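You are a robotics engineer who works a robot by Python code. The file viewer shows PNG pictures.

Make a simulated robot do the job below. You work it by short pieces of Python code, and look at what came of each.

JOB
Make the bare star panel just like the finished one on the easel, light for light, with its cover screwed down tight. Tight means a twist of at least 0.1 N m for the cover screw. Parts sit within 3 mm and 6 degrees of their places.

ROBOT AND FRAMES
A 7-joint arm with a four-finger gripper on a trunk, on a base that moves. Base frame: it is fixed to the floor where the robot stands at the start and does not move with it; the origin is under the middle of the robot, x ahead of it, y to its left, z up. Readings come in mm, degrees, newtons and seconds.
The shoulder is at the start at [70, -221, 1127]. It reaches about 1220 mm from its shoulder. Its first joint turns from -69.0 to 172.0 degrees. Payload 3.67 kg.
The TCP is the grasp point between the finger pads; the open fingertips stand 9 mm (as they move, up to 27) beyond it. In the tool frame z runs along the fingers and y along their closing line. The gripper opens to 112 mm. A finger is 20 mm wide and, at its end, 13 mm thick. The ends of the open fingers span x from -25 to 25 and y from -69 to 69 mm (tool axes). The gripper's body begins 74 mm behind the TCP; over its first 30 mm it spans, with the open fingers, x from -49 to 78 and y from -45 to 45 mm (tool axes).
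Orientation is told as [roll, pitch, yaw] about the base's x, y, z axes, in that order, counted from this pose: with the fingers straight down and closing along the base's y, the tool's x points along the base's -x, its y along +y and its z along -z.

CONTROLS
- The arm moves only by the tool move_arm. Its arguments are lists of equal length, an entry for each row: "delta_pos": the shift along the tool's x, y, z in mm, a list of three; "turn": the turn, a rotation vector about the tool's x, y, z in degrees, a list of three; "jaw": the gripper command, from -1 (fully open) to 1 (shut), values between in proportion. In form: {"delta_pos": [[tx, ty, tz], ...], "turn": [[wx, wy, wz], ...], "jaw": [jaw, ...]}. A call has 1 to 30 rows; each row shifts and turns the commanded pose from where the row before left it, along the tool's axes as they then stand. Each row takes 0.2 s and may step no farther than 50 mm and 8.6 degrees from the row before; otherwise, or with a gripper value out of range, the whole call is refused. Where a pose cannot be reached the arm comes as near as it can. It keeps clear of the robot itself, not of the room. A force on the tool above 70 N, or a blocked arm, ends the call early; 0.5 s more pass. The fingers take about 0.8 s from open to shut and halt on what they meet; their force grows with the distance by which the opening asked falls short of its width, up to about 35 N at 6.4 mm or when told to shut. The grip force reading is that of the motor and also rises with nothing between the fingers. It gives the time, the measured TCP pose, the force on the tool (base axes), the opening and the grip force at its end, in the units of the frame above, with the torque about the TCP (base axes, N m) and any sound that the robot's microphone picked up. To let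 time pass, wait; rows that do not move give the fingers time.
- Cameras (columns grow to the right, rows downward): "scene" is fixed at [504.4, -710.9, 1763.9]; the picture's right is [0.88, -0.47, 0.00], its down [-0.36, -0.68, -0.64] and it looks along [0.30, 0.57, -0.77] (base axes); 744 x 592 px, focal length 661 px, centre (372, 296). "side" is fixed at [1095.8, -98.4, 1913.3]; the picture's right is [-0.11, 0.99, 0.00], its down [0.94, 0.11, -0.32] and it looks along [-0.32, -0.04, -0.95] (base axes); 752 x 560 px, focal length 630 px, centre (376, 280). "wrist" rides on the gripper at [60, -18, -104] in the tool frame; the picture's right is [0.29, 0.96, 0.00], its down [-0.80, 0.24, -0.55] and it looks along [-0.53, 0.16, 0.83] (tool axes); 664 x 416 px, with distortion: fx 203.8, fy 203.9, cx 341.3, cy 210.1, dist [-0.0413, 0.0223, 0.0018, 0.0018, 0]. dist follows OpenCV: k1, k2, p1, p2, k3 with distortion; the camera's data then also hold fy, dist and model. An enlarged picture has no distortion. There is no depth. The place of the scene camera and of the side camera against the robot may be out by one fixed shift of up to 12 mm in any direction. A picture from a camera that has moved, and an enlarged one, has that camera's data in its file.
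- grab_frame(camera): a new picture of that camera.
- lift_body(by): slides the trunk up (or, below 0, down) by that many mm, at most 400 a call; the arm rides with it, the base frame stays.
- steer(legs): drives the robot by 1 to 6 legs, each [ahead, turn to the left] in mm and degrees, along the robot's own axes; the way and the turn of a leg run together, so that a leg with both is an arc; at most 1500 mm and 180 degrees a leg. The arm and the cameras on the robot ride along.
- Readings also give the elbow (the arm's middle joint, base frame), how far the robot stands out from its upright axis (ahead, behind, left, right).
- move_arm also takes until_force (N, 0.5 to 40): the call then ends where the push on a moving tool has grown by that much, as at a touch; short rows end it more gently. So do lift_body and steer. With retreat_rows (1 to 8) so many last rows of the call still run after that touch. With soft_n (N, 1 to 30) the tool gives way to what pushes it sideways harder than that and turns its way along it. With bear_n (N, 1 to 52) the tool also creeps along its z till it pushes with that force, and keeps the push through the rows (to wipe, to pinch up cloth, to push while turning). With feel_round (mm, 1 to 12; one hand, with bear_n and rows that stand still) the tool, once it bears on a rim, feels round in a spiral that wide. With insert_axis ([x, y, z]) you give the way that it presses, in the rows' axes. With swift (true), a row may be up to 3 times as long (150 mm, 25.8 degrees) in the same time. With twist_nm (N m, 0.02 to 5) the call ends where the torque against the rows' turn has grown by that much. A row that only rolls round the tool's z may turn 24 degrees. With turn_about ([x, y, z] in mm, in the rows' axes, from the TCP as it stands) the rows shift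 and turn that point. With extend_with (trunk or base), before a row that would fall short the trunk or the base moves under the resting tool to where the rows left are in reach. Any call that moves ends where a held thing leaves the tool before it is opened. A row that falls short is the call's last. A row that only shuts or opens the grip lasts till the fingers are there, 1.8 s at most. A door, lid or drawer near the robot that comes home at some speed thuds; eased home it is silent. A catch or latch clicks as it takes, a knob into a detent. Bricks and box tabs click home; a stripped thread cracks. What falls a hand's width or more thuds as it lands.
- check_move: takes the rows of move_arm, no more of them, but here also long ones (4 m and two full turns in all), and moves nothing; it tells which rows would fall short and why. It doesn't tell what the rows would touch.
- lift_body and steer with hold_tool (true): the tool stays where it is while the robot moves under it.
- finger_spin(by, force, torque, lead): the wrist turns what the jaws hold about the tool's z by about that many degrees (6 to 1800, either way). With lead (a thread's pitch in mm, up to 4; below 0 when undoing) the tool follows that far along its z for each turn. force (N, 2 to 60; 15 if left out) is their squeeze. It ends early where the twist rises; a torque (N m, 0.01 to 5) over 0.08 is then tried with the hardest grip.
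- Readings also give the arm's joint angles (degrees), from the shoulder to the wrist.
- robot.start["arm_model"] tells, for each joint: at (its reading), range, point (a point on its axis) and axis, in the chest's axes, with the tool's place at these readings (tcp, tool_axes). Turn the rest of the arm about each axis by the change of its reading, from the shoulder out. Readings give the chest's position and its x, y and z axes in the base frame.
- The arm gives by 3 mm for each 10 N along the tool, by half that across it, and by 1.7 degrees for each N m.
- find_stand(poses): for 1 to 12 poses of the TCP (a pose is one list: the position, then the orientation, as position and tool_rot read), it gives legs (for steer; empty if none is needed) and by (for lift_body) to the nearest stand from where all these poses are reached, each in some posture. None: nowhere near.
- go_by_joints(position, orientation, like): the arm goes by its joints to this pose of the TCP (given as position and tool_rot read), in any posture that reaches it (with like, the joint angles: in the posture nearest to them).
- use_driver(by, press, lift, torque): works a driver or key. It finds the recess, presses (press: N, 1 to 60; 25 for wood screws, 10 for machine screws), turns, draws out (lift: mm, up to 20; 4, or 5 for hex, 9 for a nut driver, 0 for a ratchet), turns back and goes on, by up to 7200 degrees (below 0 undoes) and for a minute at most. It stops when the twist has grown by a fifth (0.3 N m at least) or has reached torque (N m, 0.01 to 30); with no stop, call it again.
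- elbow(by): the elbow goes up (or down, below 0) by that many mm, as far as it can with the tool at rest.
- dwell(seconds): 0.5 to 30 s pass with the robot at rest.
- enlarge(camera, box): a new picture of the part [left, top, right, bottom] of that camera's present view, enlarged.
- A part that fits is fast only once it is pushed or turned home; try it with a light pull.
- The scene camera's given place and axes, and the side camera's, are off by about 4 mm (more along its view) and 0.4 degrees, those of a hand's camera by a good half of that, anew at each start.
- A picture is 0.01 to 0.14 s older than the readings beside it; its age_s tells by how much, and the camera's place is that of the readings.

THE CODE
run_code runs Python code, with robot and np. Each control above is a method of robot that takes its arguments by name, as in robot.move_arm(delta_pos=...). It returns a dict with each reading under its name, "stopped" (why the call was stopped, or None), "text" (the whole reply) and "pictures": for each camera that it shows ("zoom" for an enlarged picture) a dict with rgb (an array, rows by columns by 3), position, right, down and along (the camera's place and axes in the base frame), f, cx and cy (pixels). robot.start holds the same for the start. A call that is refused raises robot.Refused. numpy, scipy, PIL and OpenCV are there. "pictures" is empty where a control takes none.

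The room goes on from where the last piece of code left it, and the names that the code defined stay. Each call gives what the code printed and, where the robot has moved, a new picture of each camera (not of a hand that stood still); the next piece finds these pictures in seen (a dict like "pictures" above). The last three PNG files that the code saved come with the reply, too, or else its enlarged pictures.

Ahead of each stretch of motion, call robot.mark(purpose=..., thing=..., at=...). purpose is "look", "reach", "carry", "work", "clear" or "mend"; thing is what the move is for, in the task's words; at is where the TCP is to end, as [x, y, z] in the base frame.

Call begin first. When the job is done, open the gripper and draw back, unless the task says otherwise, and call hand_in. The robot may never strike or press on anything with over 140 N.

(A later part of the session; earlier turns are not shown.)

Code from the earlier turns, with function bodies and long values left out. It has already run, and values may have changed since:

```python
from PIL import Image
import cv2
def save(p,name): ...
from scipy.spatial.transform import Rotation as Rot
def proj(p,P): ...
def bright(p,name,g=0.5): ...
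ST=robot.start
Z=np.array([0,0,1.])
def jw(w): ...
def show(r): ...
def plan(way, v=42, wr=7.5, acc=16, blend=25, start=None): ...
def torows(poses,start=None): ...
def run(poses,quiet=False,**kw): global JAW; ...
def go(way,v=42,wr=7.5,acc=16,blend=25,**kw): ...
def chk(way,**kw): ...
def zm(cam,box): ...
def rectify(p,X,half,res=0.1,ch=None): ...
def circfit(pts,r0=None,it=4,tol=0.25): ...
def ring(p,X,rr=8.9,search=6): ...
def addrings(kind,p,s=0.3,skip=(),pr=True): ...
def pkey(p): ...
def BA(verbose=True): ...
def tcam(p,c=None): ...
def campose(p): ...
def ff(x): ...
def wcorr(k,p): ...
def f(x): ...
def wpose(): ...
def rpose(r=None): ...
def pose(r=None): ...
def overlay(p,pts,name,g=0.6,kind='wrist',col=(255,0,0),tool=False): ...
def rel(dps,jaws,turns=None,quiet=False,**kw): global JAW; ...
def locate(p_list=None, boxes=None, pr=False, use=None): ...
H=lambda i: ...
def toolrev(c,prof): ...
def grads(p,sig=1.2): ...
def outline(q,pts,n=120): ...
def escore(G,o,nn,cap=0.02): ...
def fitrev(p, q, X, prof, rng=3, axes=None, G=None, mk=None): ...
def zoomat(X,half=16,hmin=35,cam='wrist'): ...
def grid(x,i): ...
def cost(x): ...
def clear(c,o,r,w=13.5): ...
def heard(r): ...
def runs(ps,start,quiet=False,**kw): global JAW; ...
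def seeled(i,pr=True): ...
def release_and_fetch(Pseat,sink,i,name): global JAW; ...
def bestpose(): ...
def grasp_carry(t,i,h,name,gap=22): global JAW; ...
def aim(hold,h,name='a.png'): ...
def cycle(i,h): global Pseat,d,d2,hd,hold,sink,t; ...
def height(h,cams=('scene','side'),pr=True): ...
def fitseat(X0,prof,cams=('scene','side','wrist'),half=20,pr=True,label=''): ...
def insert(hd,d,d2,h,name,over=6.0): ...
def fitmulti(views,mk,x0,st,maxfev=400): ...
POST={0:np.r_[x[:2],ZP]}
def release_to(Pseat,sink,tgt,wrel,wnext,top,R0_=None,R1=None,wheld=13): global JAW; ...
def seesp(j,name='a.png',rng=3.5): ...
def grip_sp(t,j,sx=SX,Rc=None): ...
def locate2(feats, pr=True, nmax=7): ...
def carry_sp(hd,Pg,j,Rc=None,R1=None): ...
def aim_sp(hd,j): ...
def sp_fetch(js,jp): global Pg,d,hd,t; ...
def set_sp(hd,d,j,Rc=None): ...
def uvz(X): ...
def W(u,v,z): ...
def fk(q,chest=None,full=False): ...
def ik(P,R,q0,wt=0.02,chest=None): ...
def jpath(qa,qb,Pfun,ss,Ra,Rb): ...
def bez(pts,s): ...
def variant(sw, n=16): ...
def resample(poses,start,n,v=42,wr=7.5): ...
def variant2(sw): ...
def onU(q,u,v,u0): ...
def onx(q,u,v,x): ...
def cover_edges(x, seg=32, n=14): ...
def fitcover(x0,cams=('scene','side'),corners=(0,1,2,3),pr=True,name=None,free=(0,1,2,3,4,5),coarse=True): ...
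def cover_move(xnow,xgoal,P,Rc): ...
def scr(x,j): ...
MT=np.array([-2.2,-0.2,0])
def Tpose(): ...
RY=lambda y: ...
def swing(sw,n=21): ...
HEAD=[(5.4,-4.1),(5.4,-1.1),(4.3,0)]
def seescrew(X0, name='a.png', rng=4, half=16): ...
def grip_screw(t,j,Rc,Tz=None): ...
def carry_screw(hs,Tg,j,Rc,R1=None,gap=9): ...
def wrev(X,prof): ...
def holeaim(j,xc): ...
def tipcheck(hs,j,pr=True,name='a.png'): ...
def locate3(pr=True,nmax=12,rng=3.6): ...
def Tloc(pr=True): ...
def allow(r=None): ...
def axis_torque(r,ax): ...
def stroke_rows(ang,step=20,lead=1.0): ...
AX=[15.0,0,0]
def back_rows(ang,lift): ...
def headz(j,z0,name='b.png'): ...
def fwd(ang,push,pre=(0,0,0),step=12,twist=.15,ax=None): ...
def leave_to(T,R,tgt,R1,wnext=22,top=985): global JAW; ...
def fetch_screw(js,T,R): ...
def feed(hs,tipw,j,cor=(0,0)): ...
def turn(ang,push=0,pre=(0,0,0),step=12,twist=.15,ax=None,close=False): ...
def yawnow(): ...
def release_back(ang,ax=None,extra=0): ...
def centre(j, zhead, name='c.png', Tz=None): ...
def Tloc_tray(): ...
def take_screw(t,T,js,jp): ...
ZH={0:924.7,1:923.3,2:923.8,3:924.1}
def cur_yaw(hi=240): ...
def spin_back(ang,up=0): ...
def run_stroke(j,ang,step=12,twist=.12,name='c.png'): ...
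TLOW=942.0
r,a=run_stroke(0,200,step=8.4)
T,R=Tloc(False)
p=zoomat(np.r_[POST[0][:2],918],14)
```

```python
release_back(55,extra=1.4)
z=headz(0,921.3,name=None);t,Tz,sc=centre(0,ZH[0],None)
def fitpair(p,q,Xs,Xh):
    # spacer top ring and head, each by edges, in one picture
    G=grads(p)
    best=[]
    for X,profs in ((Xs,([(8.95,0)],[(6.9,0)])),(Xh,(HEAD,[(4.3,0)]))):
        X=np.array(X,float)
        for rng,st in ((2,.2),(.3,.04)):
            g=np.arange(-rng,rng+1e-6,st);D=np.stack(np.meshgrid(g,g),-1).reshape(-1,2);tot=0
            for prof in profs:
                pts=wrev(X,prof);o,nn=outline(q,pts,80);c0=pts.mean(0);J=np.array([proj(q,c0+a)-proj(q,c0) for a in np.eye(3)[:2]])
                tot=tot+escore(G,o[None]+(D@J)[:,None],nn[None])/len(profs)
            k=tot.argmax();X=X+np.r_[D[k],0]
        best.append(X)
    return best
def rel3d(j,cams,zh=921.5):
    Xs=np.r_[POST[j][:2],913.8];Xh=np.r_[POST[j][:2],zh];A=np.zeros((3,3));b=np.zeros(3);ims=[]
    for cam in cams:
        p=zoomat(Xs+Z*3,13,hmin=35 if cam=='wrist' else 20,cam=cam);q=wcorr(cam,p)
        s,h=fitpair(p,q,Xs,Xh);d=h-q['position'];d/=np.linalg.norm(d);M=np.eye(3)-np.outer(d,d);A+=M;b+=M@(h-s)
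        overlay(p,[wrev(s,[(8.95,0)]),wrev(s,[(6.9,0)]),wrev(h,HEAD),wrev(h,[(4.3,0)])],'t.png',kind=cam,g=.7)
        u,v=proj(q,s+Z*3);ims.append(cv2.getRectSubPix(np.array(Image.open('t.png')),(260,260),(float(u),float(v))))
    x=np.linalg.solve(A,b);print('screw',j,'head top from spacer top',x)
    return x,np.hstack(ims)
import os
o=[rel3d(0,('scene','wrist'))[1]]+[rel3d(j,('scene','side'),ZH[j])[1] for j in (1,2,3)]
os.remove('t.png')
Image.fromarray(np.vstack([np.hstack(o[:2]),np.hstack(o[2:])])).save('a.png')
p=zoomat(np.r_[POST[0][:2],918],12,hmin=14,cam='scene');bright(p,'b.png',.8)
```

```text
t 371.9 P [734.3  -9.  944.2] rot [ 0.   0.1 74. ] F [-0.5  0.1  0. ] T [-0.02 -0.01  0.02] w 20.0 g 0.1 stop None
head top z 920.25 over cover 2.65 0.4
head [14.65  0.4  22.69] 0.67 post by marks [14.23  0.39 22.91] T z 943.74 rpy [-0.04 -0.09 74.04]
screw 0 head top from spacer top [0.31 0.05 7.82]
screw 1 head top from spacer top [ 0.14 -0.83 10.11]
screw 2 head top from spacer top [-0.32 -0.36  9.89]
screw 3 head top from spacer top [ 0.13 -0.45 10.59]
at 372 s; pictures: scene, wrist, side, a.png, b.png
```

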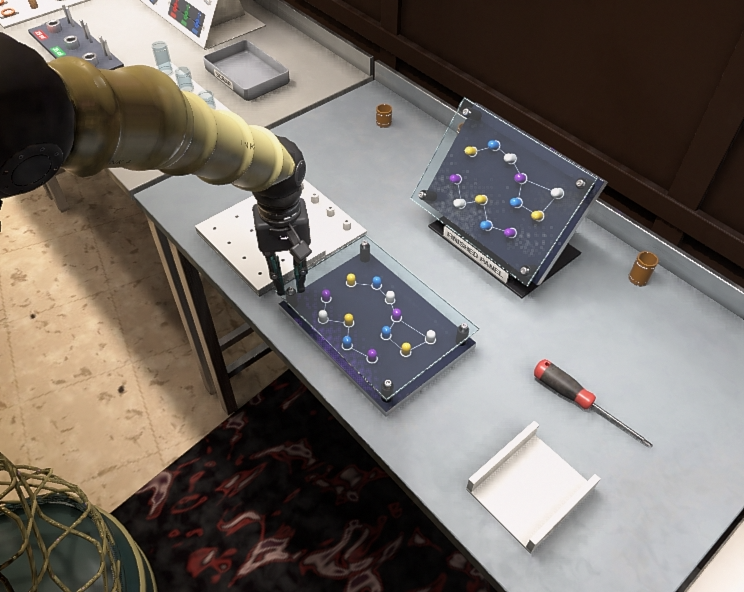

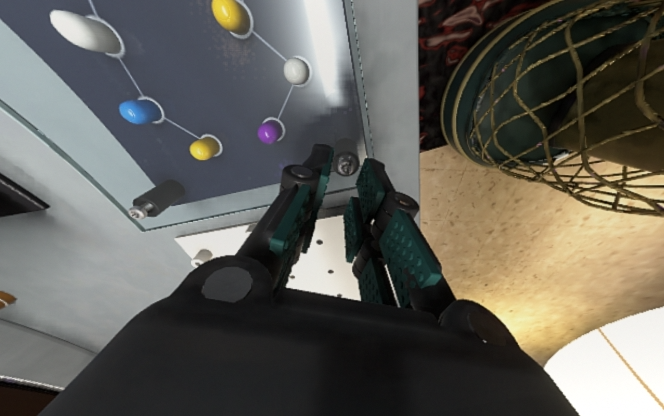

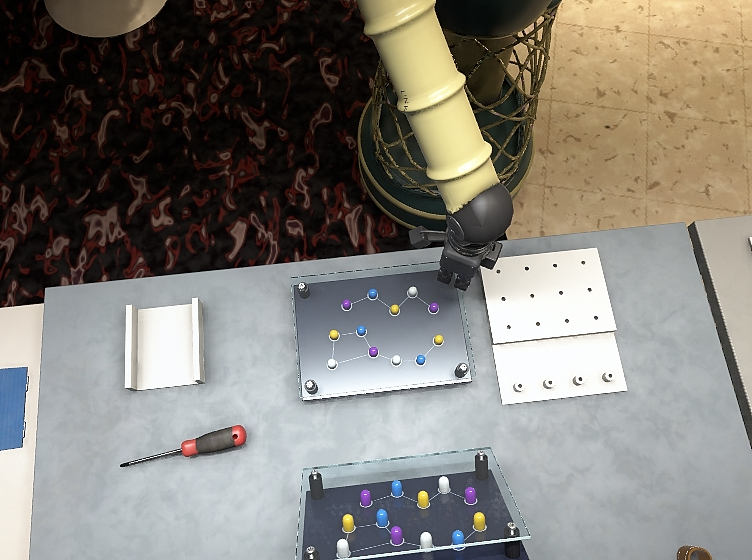

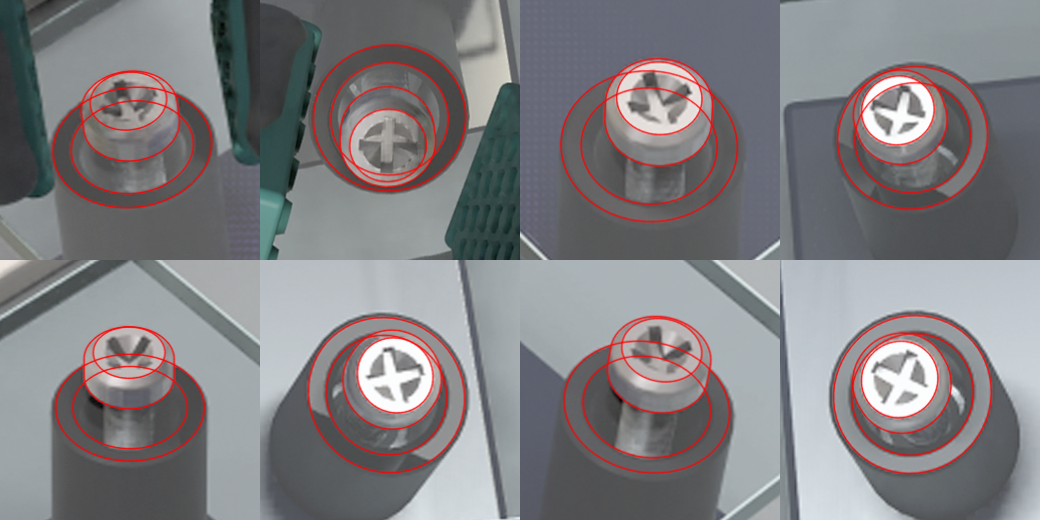

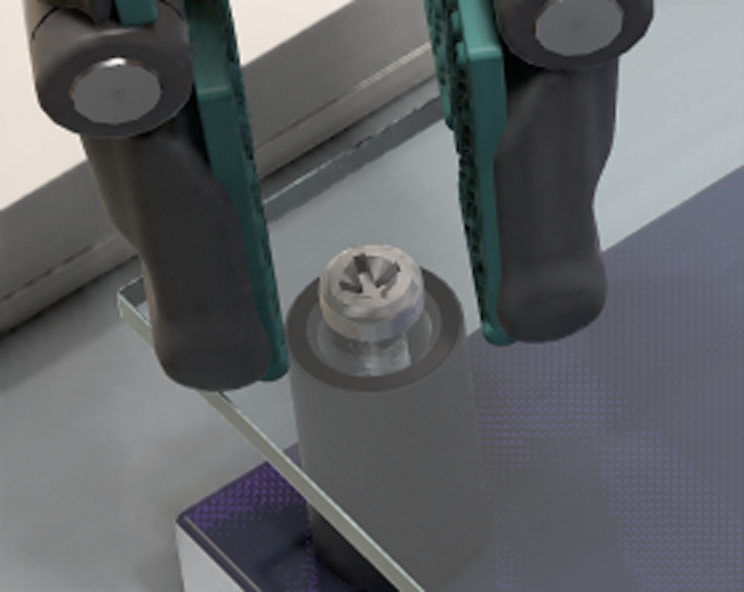

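```python
import inspect
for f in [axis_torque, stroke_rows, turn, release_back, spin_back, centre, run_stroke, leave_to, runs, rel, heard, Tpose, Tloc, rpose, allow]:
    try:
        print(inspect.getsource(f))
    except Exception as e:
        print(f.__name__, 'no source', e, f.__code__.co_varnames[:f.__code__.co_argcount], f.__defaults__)
print(ST['text'])
print(ZH, TLOW)
```

```text
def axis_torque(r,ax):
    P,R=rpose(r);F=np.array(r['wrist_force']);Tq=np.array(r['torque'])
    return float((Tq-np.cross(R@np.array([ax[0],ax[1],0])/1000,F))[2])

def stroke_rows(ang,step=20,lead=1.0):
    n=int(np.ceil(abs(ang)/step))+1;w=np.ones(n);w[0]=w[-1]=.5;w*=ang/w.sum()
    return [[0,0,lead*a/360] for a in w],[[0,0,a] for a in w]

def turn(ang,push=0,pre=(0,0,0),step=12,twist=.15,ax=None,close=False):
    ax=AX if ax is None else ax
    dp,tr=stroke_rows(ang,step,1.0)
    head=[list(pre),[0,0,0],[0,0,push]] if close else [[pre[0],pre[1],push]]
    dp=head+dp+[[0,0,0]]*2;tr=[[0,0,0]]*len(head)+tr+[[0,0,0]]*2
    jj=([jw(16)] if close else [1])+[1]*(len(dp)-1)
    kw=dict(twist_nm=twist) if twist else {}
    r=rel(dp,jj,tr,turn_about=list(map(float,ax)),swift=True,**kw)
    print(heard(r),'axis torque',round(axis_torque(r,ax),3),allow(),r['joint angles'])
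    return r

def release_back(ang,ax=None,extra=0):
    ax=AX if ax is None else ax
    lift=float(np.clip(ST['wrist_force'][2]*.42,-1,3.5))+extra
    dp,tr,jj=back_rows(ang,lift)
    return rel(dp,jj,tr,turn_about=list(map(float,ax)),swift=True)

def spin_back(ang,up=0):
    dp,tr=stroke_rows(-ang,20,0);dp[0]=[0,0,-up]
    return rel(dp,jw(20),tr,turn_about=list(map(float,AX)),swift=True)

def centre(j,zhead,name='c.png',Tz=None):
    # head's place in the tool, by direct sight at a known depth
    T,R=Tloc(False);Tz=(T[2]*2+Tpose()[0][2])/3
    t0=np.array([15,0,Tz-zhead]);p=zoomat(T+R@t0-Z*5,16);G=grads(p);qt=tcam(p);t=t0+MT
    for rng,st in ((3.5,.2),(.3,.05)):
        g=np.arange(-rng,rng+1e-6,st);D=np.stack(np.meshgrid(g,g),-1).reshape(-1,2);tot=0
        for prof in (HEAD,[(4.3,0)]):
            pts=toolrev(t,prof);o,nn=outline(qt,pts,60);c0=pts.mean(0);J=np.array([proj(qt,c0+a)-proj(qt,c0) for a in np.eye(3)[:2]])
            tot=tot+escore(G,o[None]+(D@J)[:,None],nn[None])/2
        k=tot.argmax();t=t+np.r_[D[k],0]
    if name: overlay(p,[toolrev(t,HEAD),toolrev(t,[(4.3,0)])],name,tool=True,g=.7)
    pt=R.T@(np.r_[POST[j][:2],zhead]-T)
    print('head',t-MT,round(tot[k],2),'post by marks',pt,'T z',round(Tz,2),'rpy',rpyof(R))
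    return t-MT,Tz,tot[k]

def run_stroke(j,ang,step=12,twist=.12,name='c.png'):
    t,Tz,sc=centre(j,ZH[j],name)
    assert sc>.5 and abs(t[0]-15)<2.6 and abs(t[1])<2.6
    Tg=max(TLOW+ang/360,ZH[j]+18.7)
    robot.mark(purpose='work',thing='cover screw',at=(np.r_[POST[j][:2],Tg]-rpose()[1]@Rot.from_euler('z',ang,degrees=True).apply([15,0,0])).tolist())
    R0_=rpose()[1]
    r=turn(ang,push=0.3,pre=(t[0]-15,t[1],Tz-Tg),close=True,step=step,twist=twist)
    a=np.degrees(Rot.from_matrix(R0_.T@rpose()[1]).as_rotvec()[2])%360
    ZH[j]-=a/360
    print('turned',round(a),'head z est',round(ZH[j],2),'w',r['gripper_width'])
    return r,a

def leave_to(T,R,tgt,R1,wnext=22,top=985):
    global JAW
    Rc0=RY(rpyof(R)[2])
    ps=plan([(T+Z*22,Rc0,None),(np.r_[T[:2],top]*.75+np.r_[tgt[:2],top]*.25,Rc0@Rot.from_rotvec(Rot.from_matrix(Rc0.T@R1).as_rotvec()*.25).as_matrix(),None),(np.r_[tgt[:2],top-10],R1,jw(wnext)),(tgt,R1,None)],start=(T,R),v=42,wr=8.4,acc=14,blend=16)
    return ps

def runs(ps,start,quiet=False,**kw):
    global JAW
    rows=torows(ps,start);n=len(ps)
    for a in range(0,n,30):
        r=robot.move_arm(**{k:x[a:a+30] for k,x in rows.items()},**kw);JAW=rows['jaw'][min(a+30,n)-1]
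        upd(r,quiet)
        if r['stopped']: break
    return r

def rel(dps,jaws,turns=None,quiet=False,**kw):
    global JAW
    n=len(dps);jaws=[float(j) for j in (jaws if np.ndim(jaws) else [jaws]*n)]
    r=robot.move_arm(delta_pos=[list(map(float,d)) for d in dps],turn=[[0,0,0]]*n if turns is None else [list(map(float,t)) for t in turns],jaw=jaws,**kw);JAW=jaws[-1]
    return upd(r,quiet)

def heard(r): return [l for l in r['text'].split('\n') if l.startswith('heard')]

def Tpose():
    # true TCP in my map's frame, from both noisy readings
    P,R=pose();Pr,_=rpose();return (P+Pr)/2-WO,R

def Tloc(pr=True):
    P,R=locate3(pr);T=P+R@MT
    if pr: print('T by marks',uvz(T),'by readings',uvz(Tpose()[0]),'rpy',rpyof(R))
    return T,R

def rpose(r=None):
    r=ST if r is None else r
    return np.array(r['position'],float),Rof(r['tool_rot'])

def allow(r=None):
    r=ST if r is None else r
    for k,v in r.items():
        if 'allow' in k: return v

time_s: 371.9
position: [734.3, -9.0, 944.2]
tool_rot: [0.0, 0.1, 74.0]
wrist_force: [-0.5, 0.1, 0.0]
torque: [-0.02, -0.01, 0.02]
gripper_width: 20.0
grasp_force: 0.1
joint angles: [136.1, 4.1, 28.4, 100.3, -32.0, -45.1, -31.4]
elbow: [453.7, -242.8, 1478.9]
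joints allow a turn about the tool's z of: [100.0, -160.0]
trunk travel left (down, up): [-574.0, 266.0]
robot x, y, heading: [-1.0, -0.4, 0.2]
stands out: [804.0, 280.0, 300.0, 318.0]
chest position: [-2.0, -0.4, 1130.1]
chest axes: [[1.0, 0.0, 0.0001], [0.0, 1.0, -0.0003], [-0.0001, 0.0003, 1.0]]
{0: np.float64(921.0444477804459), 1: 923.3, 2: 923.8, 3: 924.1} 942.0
at 372 s; pictures: none, as the robot has not moved
```

```python
robot.mark(purpose='reach',thing='cover screw',at=(np.r_[POST[0][:2],943.7]-RY(219)@np.array([15,0,0])).tolist())
r=spin_back(145)
r,a=run_stroke(0,215,step=8.4,twist=.14)
print(r['text'])
```

```text
t 374.2 P [717.9 -33.4 943.6] rot [   0.    0. -141.] F [-0.8  0.5 -0.2] T [-0.01 -0.01 -0.03] w 20.0 g 0.0 stop None
head [14.8   0.2  22.34] 0.66 post by marks [15.49  0.07 22.4 ] T z 943.39 rpy [   0.05    0.12 -141.  ]
Traceback (most recent call last):
  File "code101", line 3, in <module>
    r,a=run_stroke(0,215,step=8.4,twist=.14)
        ~~~~~~~~~~^^^^^^^^^^^^^^^^^^^^^^^^^^
  File "code94", line 14, in run_stroke
    r=turn(ang,push=0.3,pre=(t[0]-15,t[1],Tz-Tg),close=True,step=step,twist=twist)
  File "code85", line 9, in turn
    r=rel(dp,jj,tr,turn_about=list(map(float,ax)),swift=True,**kw)
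  File "code20", line 5, in rel
    r=robot.move_arm(delta_pos=[list(map(float,d)) for d in dps],turn=[[0,0,0]]*n if turns is None else [list(map(float,t)) for t in turns],jaw=jaws,**kw);JAW=jaws[-1]
Refused: delta_pos must be a list of 1 to 30 entries
at 374 s; pictures: scene, wrist, side, c.png
```

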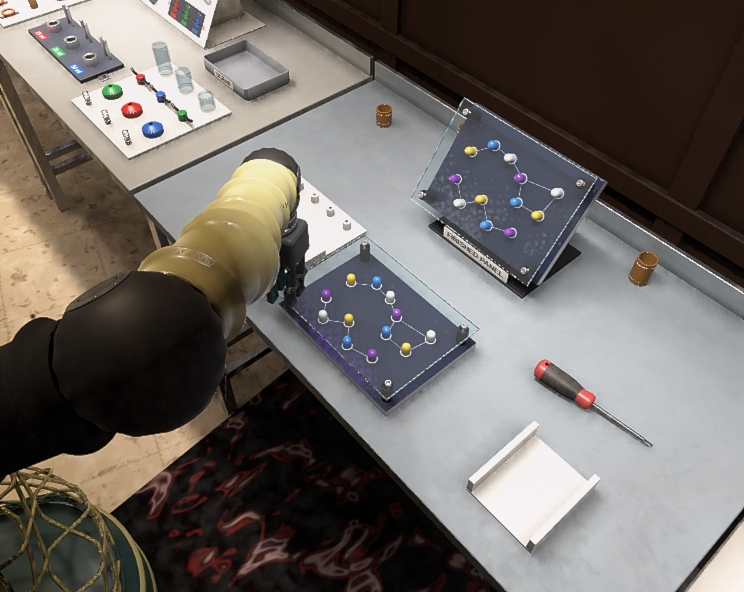

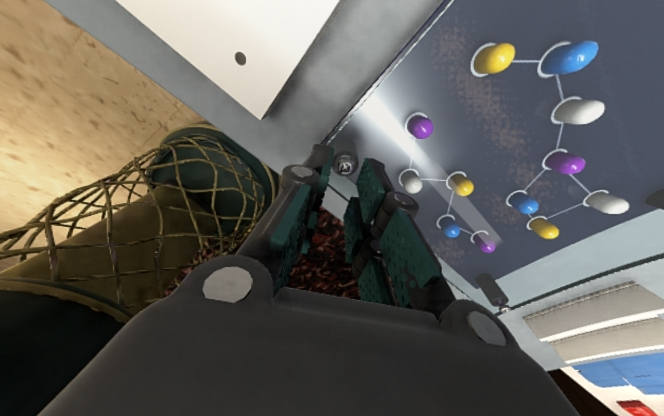

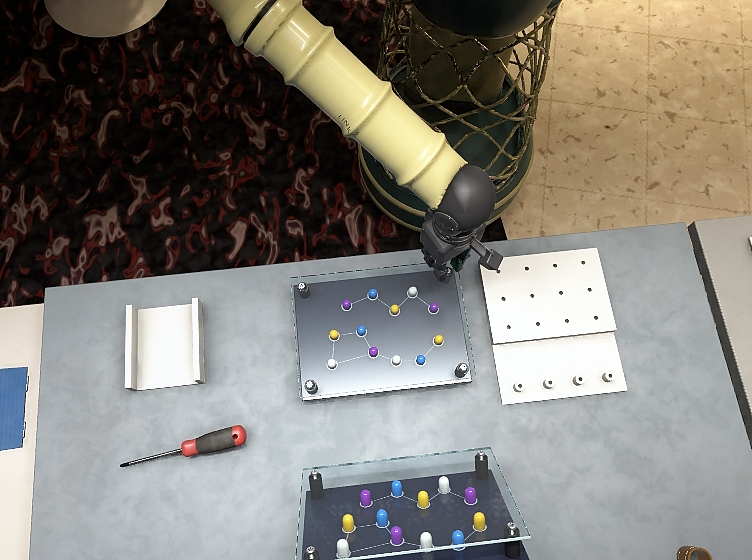

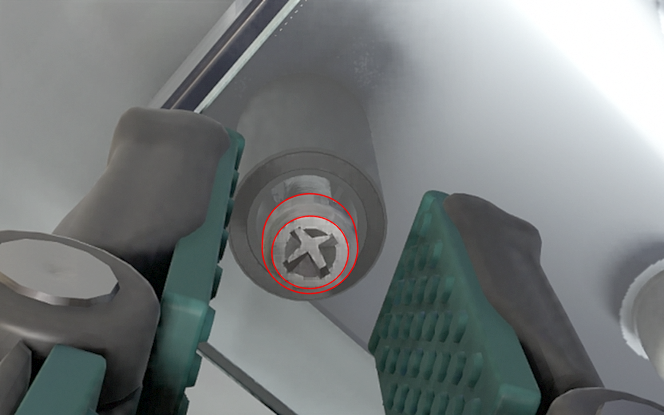

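```python
r,a=run_stroke(0,215,step=9.2,twist=.14)
print(r['text'])
t,Tz,sc=centre(0,ZH[0],'c2.png')
```

```text
head [14.8   0.2  22.33] 0.66 post by marks [15.48  0.05 22.38] T z 943.38 rpy [   0.05    0.12 -141.  ]
t 376.6 P [715.4 -31.4 947.1] rot [  -0.1    0.3 -156.8] F [-1.1 -0.2 -1. ] T [ 0.01  0.   -0.03] w 0.0 g 27.1 stop stopped in row 7: the held thing left the tool; the commanded pose is now the measured one
[] axis torque -0.034 [240.0, -30.0] [124.3, 22.5, 49.4, 104.1, -61.8, -60.5, -140.7]
turned 16 head z est 921.0 w 0.0
time_s: 376.6
position: [715.4, -31.4, 947.1]
tool_rot: [-0.1, 0.3, -156.8]
wrist_force: [-1.1, -0.2, -1.0]
torque: [0.01, 0.0, -0.03]
gripper_width: 0.0
grasp_force: 27.1
joint angles: [124.3, 22.5, 49.4, 104.1, -61.8, -60.5, -140.7]
elbow: [490.7, -397.3, 1384.8]
joints allow a turn about the tool's z of: [240.0, -30.0]
trunk travel left (down, up): [-575.0, 265.0]
robot x, y, heading: [-1.0, -0.4, 0.2]
stands out: [789.0, 280.0, 300.0, 486.0]
chest position: [1.6, -0.7, 1130.7]
chest axes: [[1.0, 0.0, -0.0003], [0.0, 1.0, 0.0006], [0.0003, -0.0006, 1.0]]
stopped in row 7: the held thing left the tool; the commanded pose is now the measured one
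head [13.2   0.25 24.93] 0.25 post by marks [15.97 -1.35 25.29] T z 945.93 rpy [  -0.09    0.24 -156.74]
at 377 s; pictures: scene, wrist, side, c.png, c2.png
```

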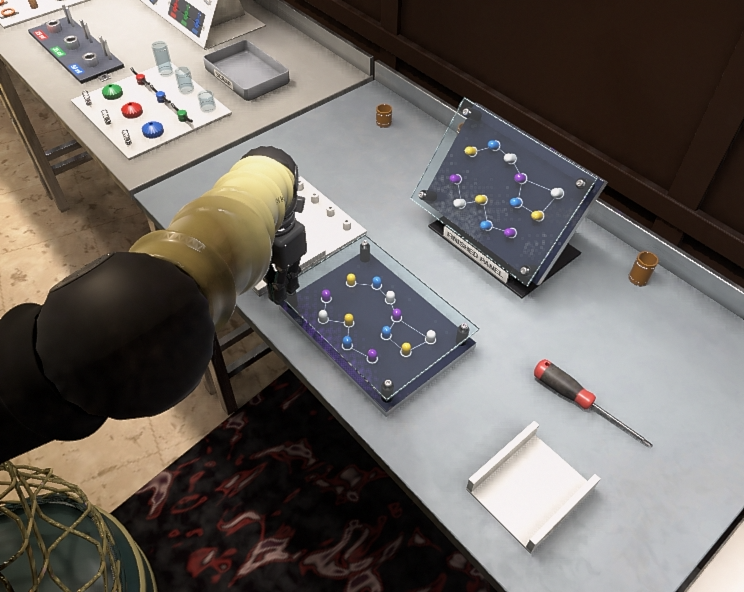

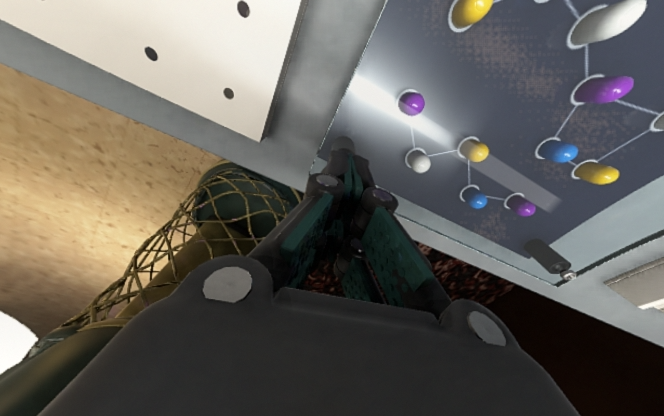

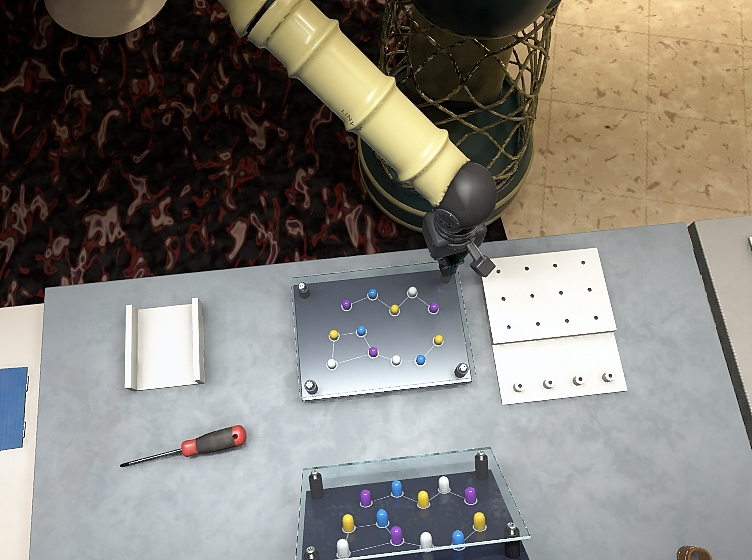

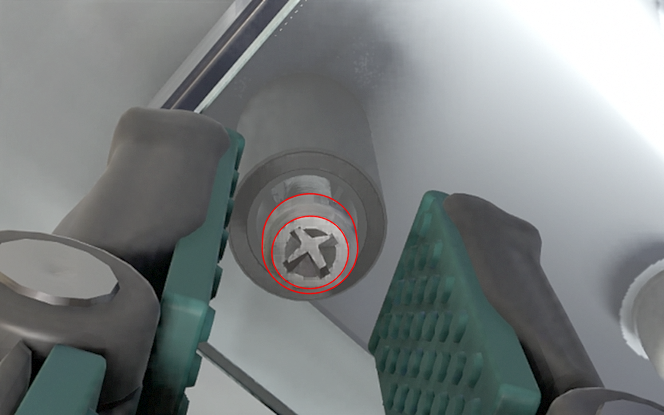

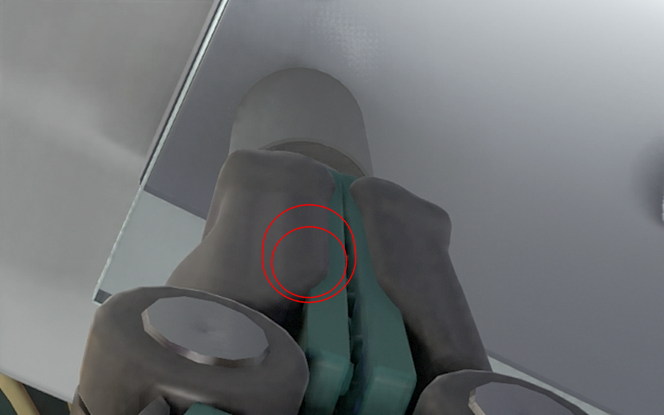

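```python
print(HEAD, MT)
import shutil; shutil.copy('c.png','c_before.png')
robot.mark(purpose='mend',thing='cover screw',at=(np.r_[POST[0][:2],943.5]-rpose()[1]@np.array([15,0,0])).tolist())
r=rel([[0,0,0],[0.3,-0.5,1.3],[0.3,-0.5,1.3]],jw(20))
t,Tz,sc=centre(0,ZH[0],'c2.png')
T,R=Tloc()
p=zoomat(T+R@t,8)
save(bright(p['rgb']) if False else p['rgb'],'d.png')
```

```text
[(5.4, -4.1), (5.4, -1.1), (4.3, 0)] [-2.2 -0.2  0. ]
t 377.8 P [716.9 -28.  943.8] rot [  -0.1    0.2 -156.8] F [ 0.4 -0.2 -0.9] T [-0.02 -0.01 -0.03] w 20.0 g 0.0 stop None
head [14.15  0.7  22.18] 0.66 post by marks [14.88  0.35 22.49] T z 943.18 rpy [  -0.15    0.31 -156.7 ]
nu [ 1.6  -1.16 -2.08] rtrrtllrrrrl [0.3  0.48 0.52 0.57 0.62 0.58 0.67 0.65 0.59 0.61 0.61 0.7 ]
T by marks [ 692.71 -189.42  943.42] by readings [ 693.36 -188.75  942.71] rpy [  -0.15    0.31 -156.7 ]
Traceback (most recent call last):
  File "code103", line 8, in <module>
    save(bright(p['rgb']) if False else p['rgb'],'d.png')
    ~~~~^^^^^^^^^^^^^^^^^^^^^^^^^^^^^^^^^^^^^^^^^^^^^^^^^
  File "code1", line 5, in save
    Image.fromarray(np.asarray(p['rgb']).astype(np.uint8)).save(name)
                               ~^^^^^^^
IndexError: only integers, slices (`:`), ellipsis (`...`), numpy.newaxis (`None`) and integer or boolean arrays are valid indices
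at 378 s; pictures: scene, wrist, side, c_before.png, c2.png
```

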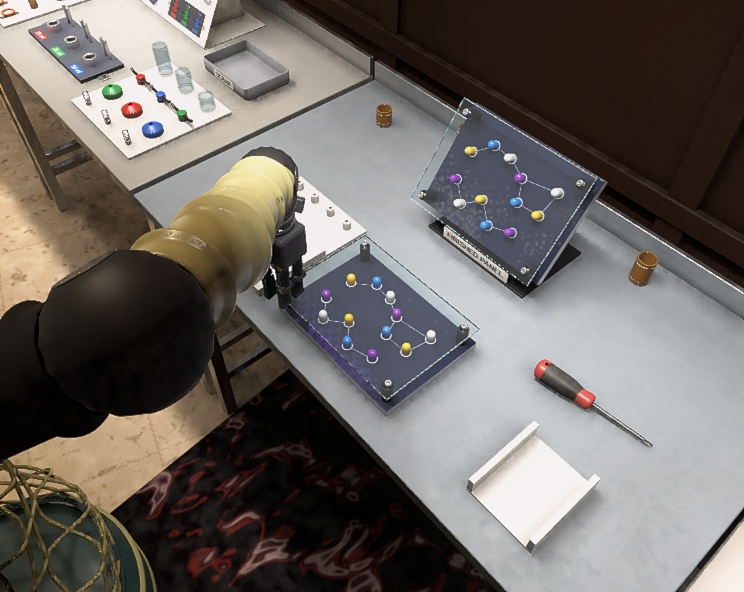

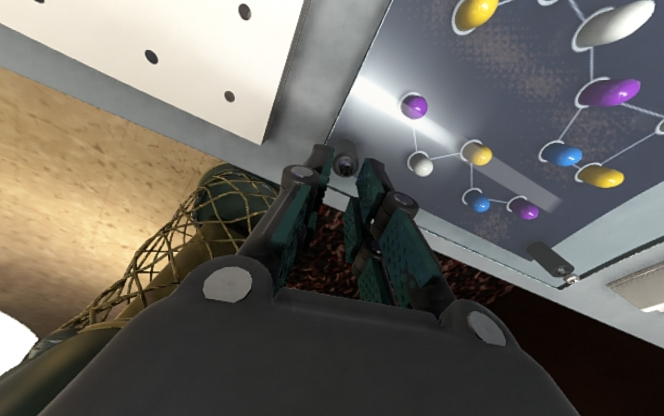

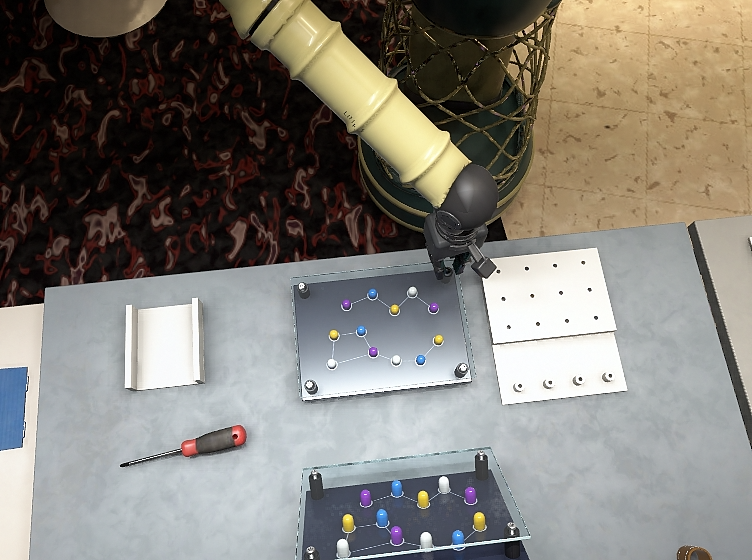

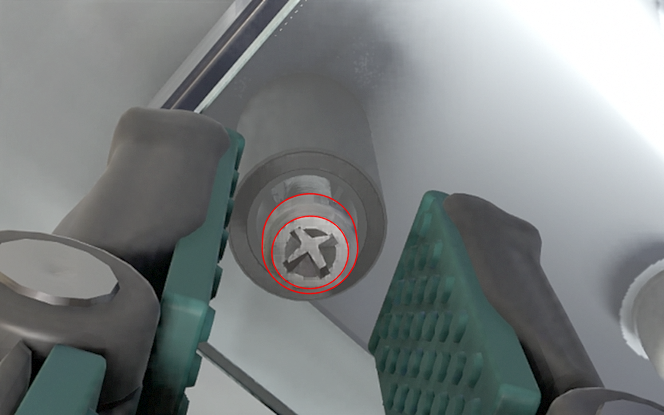

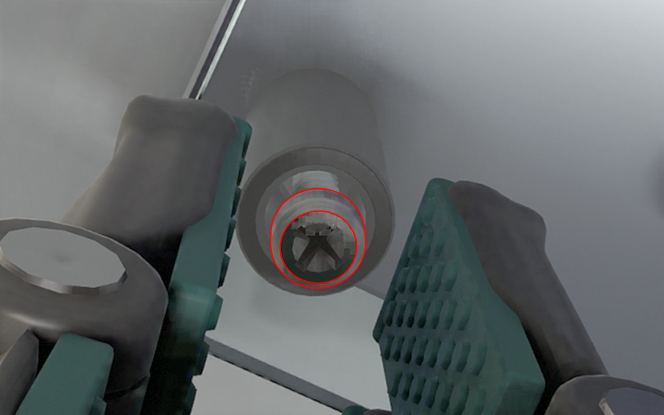

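```python
robot.mark(purpose='work',thing='cover screw',at=(np.r_[POST[0][:2],941.6]-rpose()[1]@np.array([15,0,0])).tolist())
F0=np.array(ST['wrist_force']);T0=np.array(ST['torque']);print('tare',F0,T0)
r=rel([[t[0]-15,t[1],Tz-941.3],[0,0,0],[0,0,0],[0,0,0]],[jw(16),1,1,1])
print(r['text'],axis_torque(r,AX))
T,R=Tloc()
p=zoomat(T+R@np.array([15,0,21]),16);save(p,'d.png')
```

```text
tare [ 0.4 -0.2 -0.9] [-0.02 -0.01 -0.03]
t 378.8 P [715.6 -31.  942.9] rot [  -0.1    0.3 -156.8] F [0.5 0.2 2.5] T [ 0.03 -0.03  0.  ] w 10.5 g 34.9 stop None
time_s: 378.8
position: [715.6, -31.0, 942.9]
tool_rot: [-0.1, 0.3, -156.8]
wrist_force: [0.5, 0.2, 2.5]
mean force: [0.12, 0.31, 2.44]
torque: [0.03, -0.03, 0.0]
gripper_width: 10.5
grasp_force: 34.9
joint angles: [124.0, 22.4, 49.3, 104.0, -61.9, -60.1, -140.6]
elbow: [491.4, -393.2, 1382.5]
joints allow a turn about the tool's z of: [240.0, -30.0]
trunk travel left (down, up): [-575.0, 265.0]
robot x, y, heading: [-1.0, -0.4, 0.2]
stands out: [789.0, 280.0, 300.0, 484.0]
chest position: [-0.9, -0.1, 1130.0]
chest axes: [[1.0, 0.0, 0.0001], [0.0, 1.0, 0.0], [-0.0001, 0.0, 1.0]] 0.00019715560156917692
nu [-0.22 -2.69 -2.34] rtrrltlrrrlr [0.42 0.31 0.55 0.59 0.67 0.4  0.72 0.64 0.58 0.61 0.71 0.57]
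T by marks [ 692.46 -189.86  942.14] by readings [ 692.05 -191.42  941.94] rpy [  -0.05    0.2  -156.77]
at 379 s; pictures: scene, wrist, side, d.png
```

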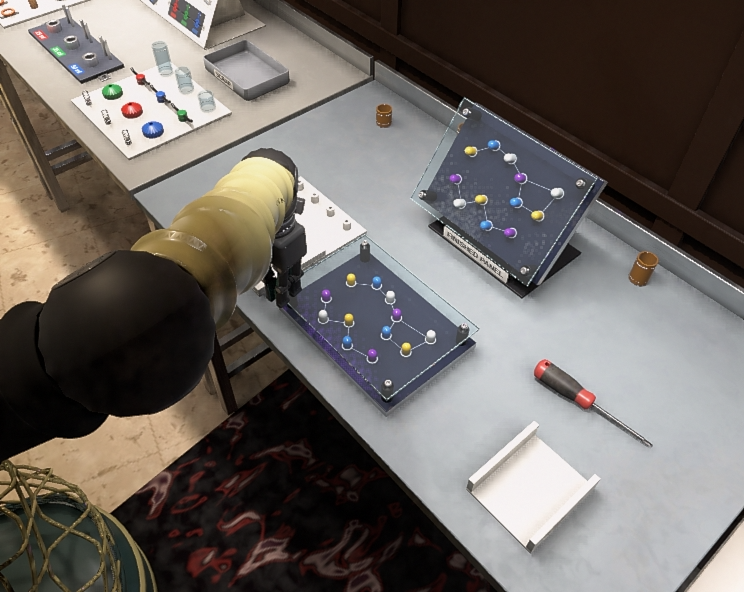

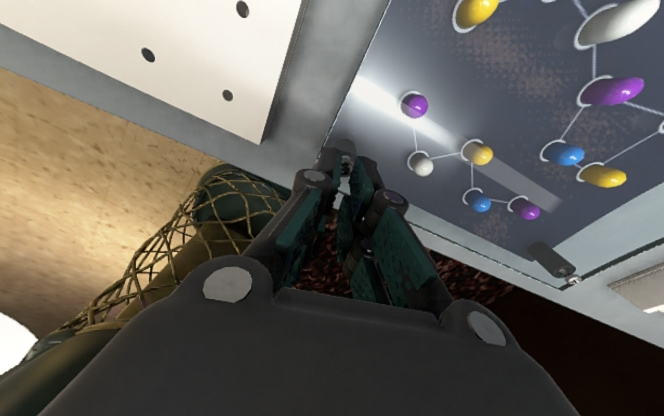

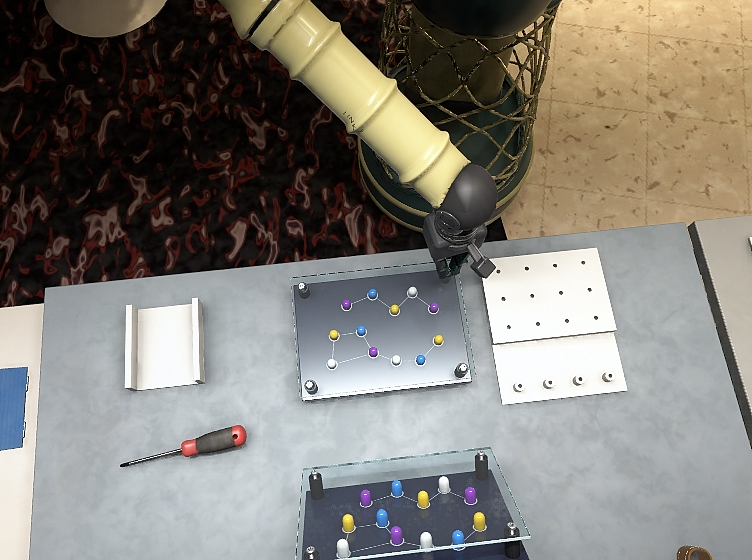

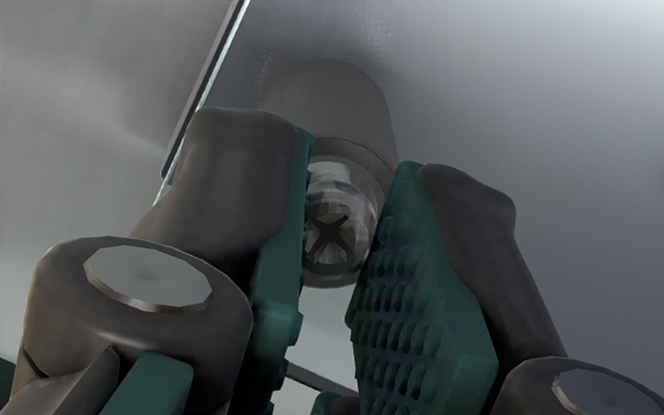

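```python
def slow(ang,step=2,twist=.15,push=0,tail=2):
    n=int(np.ceil(ang/step));a=ang/n
    dp=[[0,0,a/360]]*n+[[0,0,0]]*tail;tr=[[0,0,a]]*n+[[0,0,0]]*tail
    dp=[list(d) for d in dp];dp[0][2]+=push
    R0_=rpose()[1]
    kw=dict(twist_nm=twist) if twist else {}
    r=rel(dp,1,tr,turn_about=list(map(float,AX)),**kw)
    a=np.degrees(Rot.from_matrix(R0_.T@rpose()[1]).as_rotvec()[2])
    print(heard(r),'turned',round(a,1),'axis torque',round(axis_torque(r,AX),3),allow())
    return r
def hz(name='d.png',half=16):
    T,R=Tloc();p=zoomat(T+R@np.array([15,0,21]),half);save(p,name);return p
r=slow(8,2,.15,push=.5)
p=hz()
```

```text
t 380.9 P [716.  -28.8 942.7] rot [  -0.2    0.5 -164.7] F [-0.4  1.6  0.9] T [0.06 0.01 0.05] w 10.5 g 35.0 stop None
[] turned 7.9 axis torque 0.025 [230.0, -40.0]
nu [ 1.57 -2.31 -1.64] rtrtrltlrrrt [0.27 0.62 0.46 0.54 0.53 0.57 0.63 0.63 0.62 0.6  0.6  0.75]
T by marks [ 691.75 -188.05  942.04] by readings [ 692.07 -188.46  941.97] rpy [  -0.19    0.48 -164.63]
at 381 s; pictures: scene, wrist, side, d.png
```

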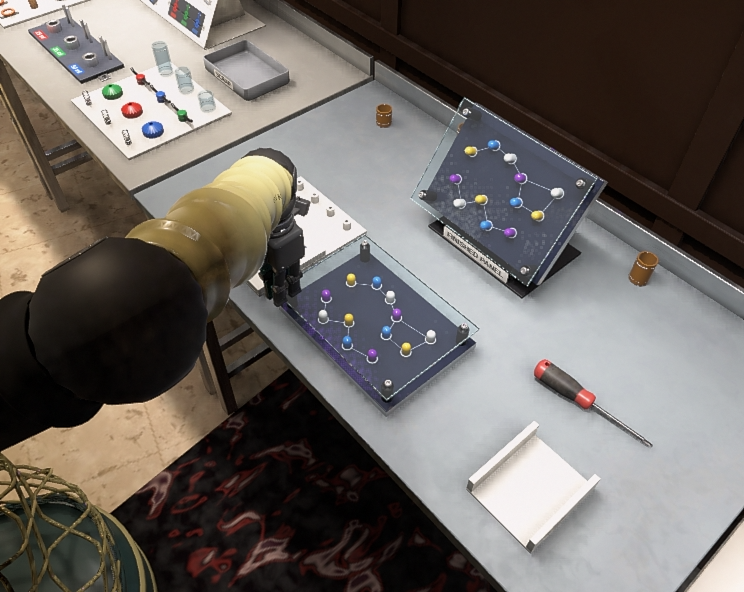

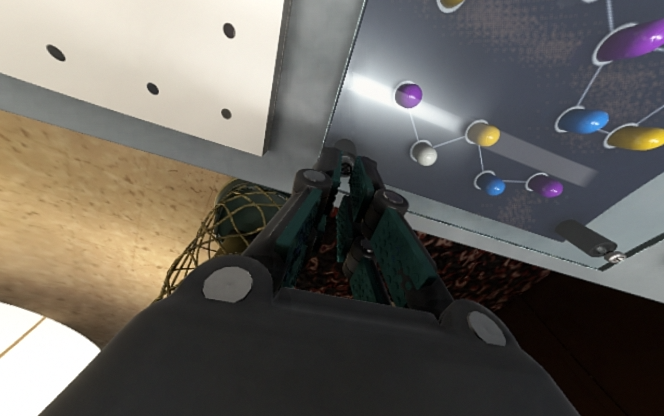

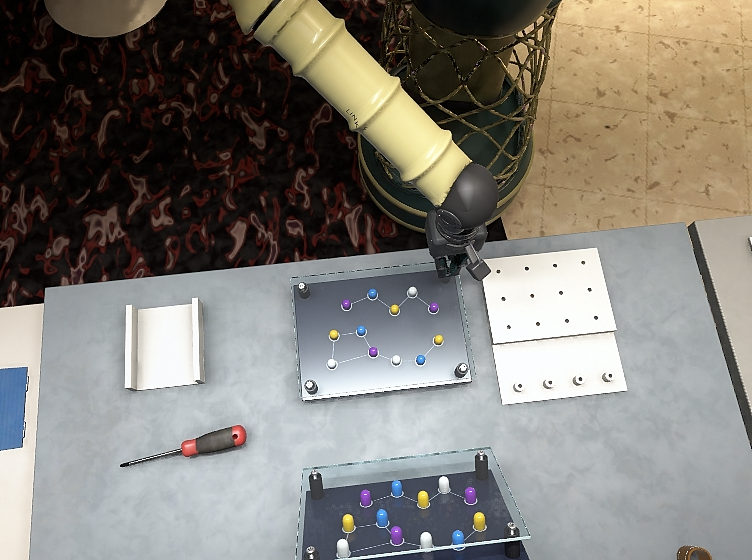

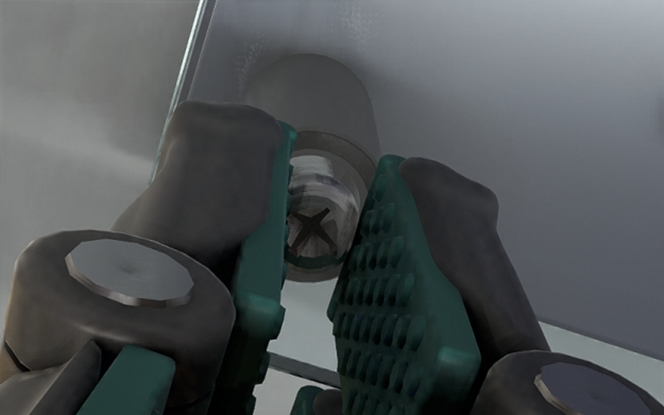

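```python
robot.mark(purpose='work',thing='cover screw',at=(np.r_[POST[0][:2],941.6]-RY(5)@np.array([15,0,0])).tolist())
R0_=rpose()[1]
r=turn(190,push=.8,step=8,twist=.15)
a=np.degrees(Rot.from_matrix(R0_.T@rpose()[1]).as_rotvec()[2])%360;print('turned',a)
p=hz()
```

```text
t 387.1 P [727.5 -10.2 942.2] rot [ -0.4  -0.4 102.1] F [-0.9 -1.5 -7.3] T [ 0.17  0.02 -0.02] w 10.5 g 34.9 stop stopped in row 15: the torque grew by the amount asked; the commanded pose is now the measured one
[] axis torque -0.002 [130.0, -140.0] [133.6, 9.1, 33.8, 101.7, -41.4, -47.6, -52.1]
turned 93.20308077312235
nu [-0.29 -0.75 -0.73] rrrlllts [0.48 0.56 0.61 0.64 0.6  0.71 0.7  0.57]
T by marks [ 707.41 -172.36  941.39] by readings [ 707.69 -173.72  941.34] rpy [ -0.34  -0.37 102.12]
at 387 s; pictures: scene, wrist, side, d.png
```

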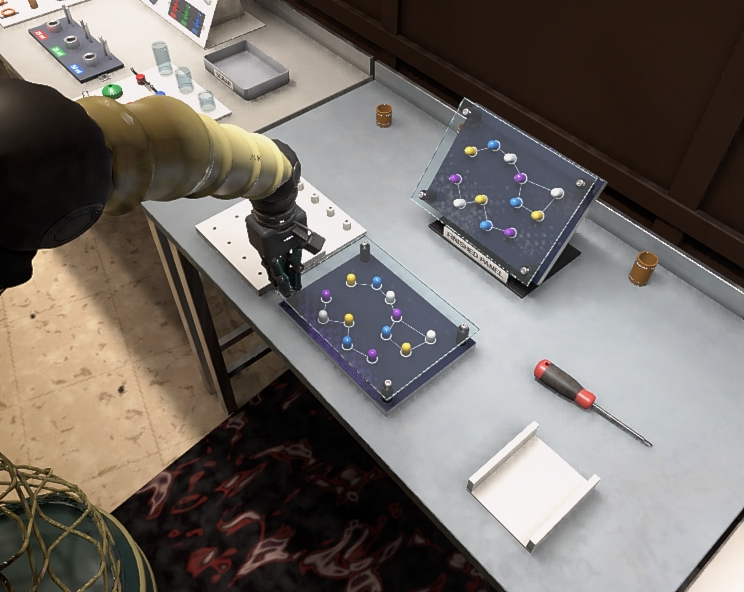

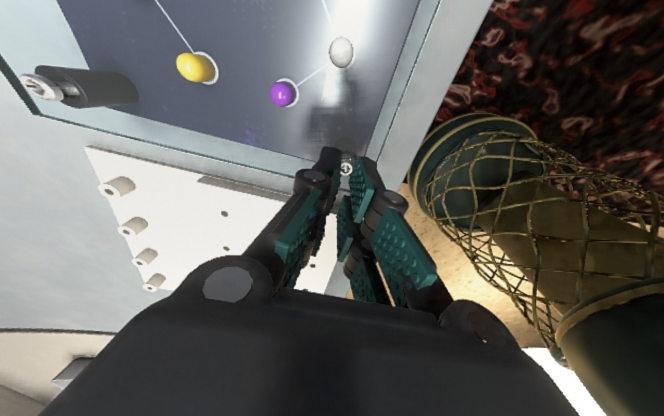

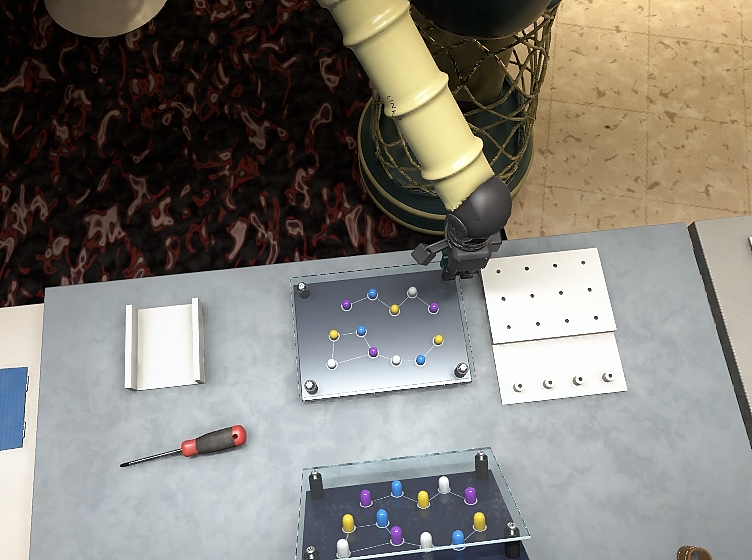

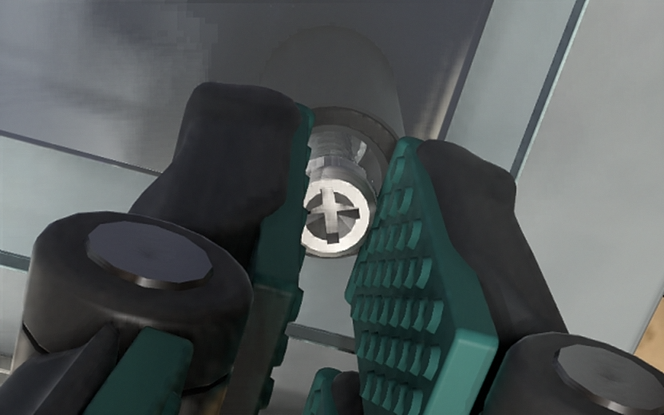

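```python
robot.mark(purpose='work',thing='cover screw',at=(np.r_[POST[0][:2],941.6]-RY(96)@np.array([15,0,0])).tolist())
def slow(ang,step=2,twist=.15,push=0,tail=2,lead_in=False):
    n=int(np.ceil(ang/step));a=ang/n
    dp=[[0,0,0]]*n+[[0,0,0]]*tail;tr=[[0,0,a]]*n+[[0,0,0]]*tail
    dp=[list(d) for d in dp]
    if lead_in: dp=[[0,0,push]]+dp;tr=[[0,0,0]]+tr
    else: dp[0][2]+=push
    R0_=rpose()[1]
    kw=dict(twist_nm=twist) if twist else {}
    r=rel(dp,1,tr,turn_about=list(map(float,AX)),**kw)
    a=np.degrees(Rot.from_matrix(R0_.T@rpose()[1]).as_rotvec()[2])
    print(heard(r),'turned',round(a,1),'axis torque',round(axis_torque(r,AX),3),allow())
    return r
r=slow(6,1.5,None,push=3,tail=0,lead_in=True)
p=hz()
```

```text
t 388.3 P [728.3  -8.9 941. ] rot [-0.3 -0.3 96.3] F [ 0.4 -0.7  0.9] T [-0.06  0.02  0.13] w 10.5 g 34.9 stop None
[] turned 5.8 axis torque 0.125 [130.0, -140.0]
nu [-1.18 -1.95 -0.79] rrrlltls [0.4  0.56 0.57 0.75 0.59 0.69 0.68 0.55]
T by marks [ 708.97 -172.33  941.35] by readings [ 708.41 -172.69  941.03] rpy [-0.28 -0.33 96.35]
at 388 s; pictures: scene, wrist, side, d.png
```

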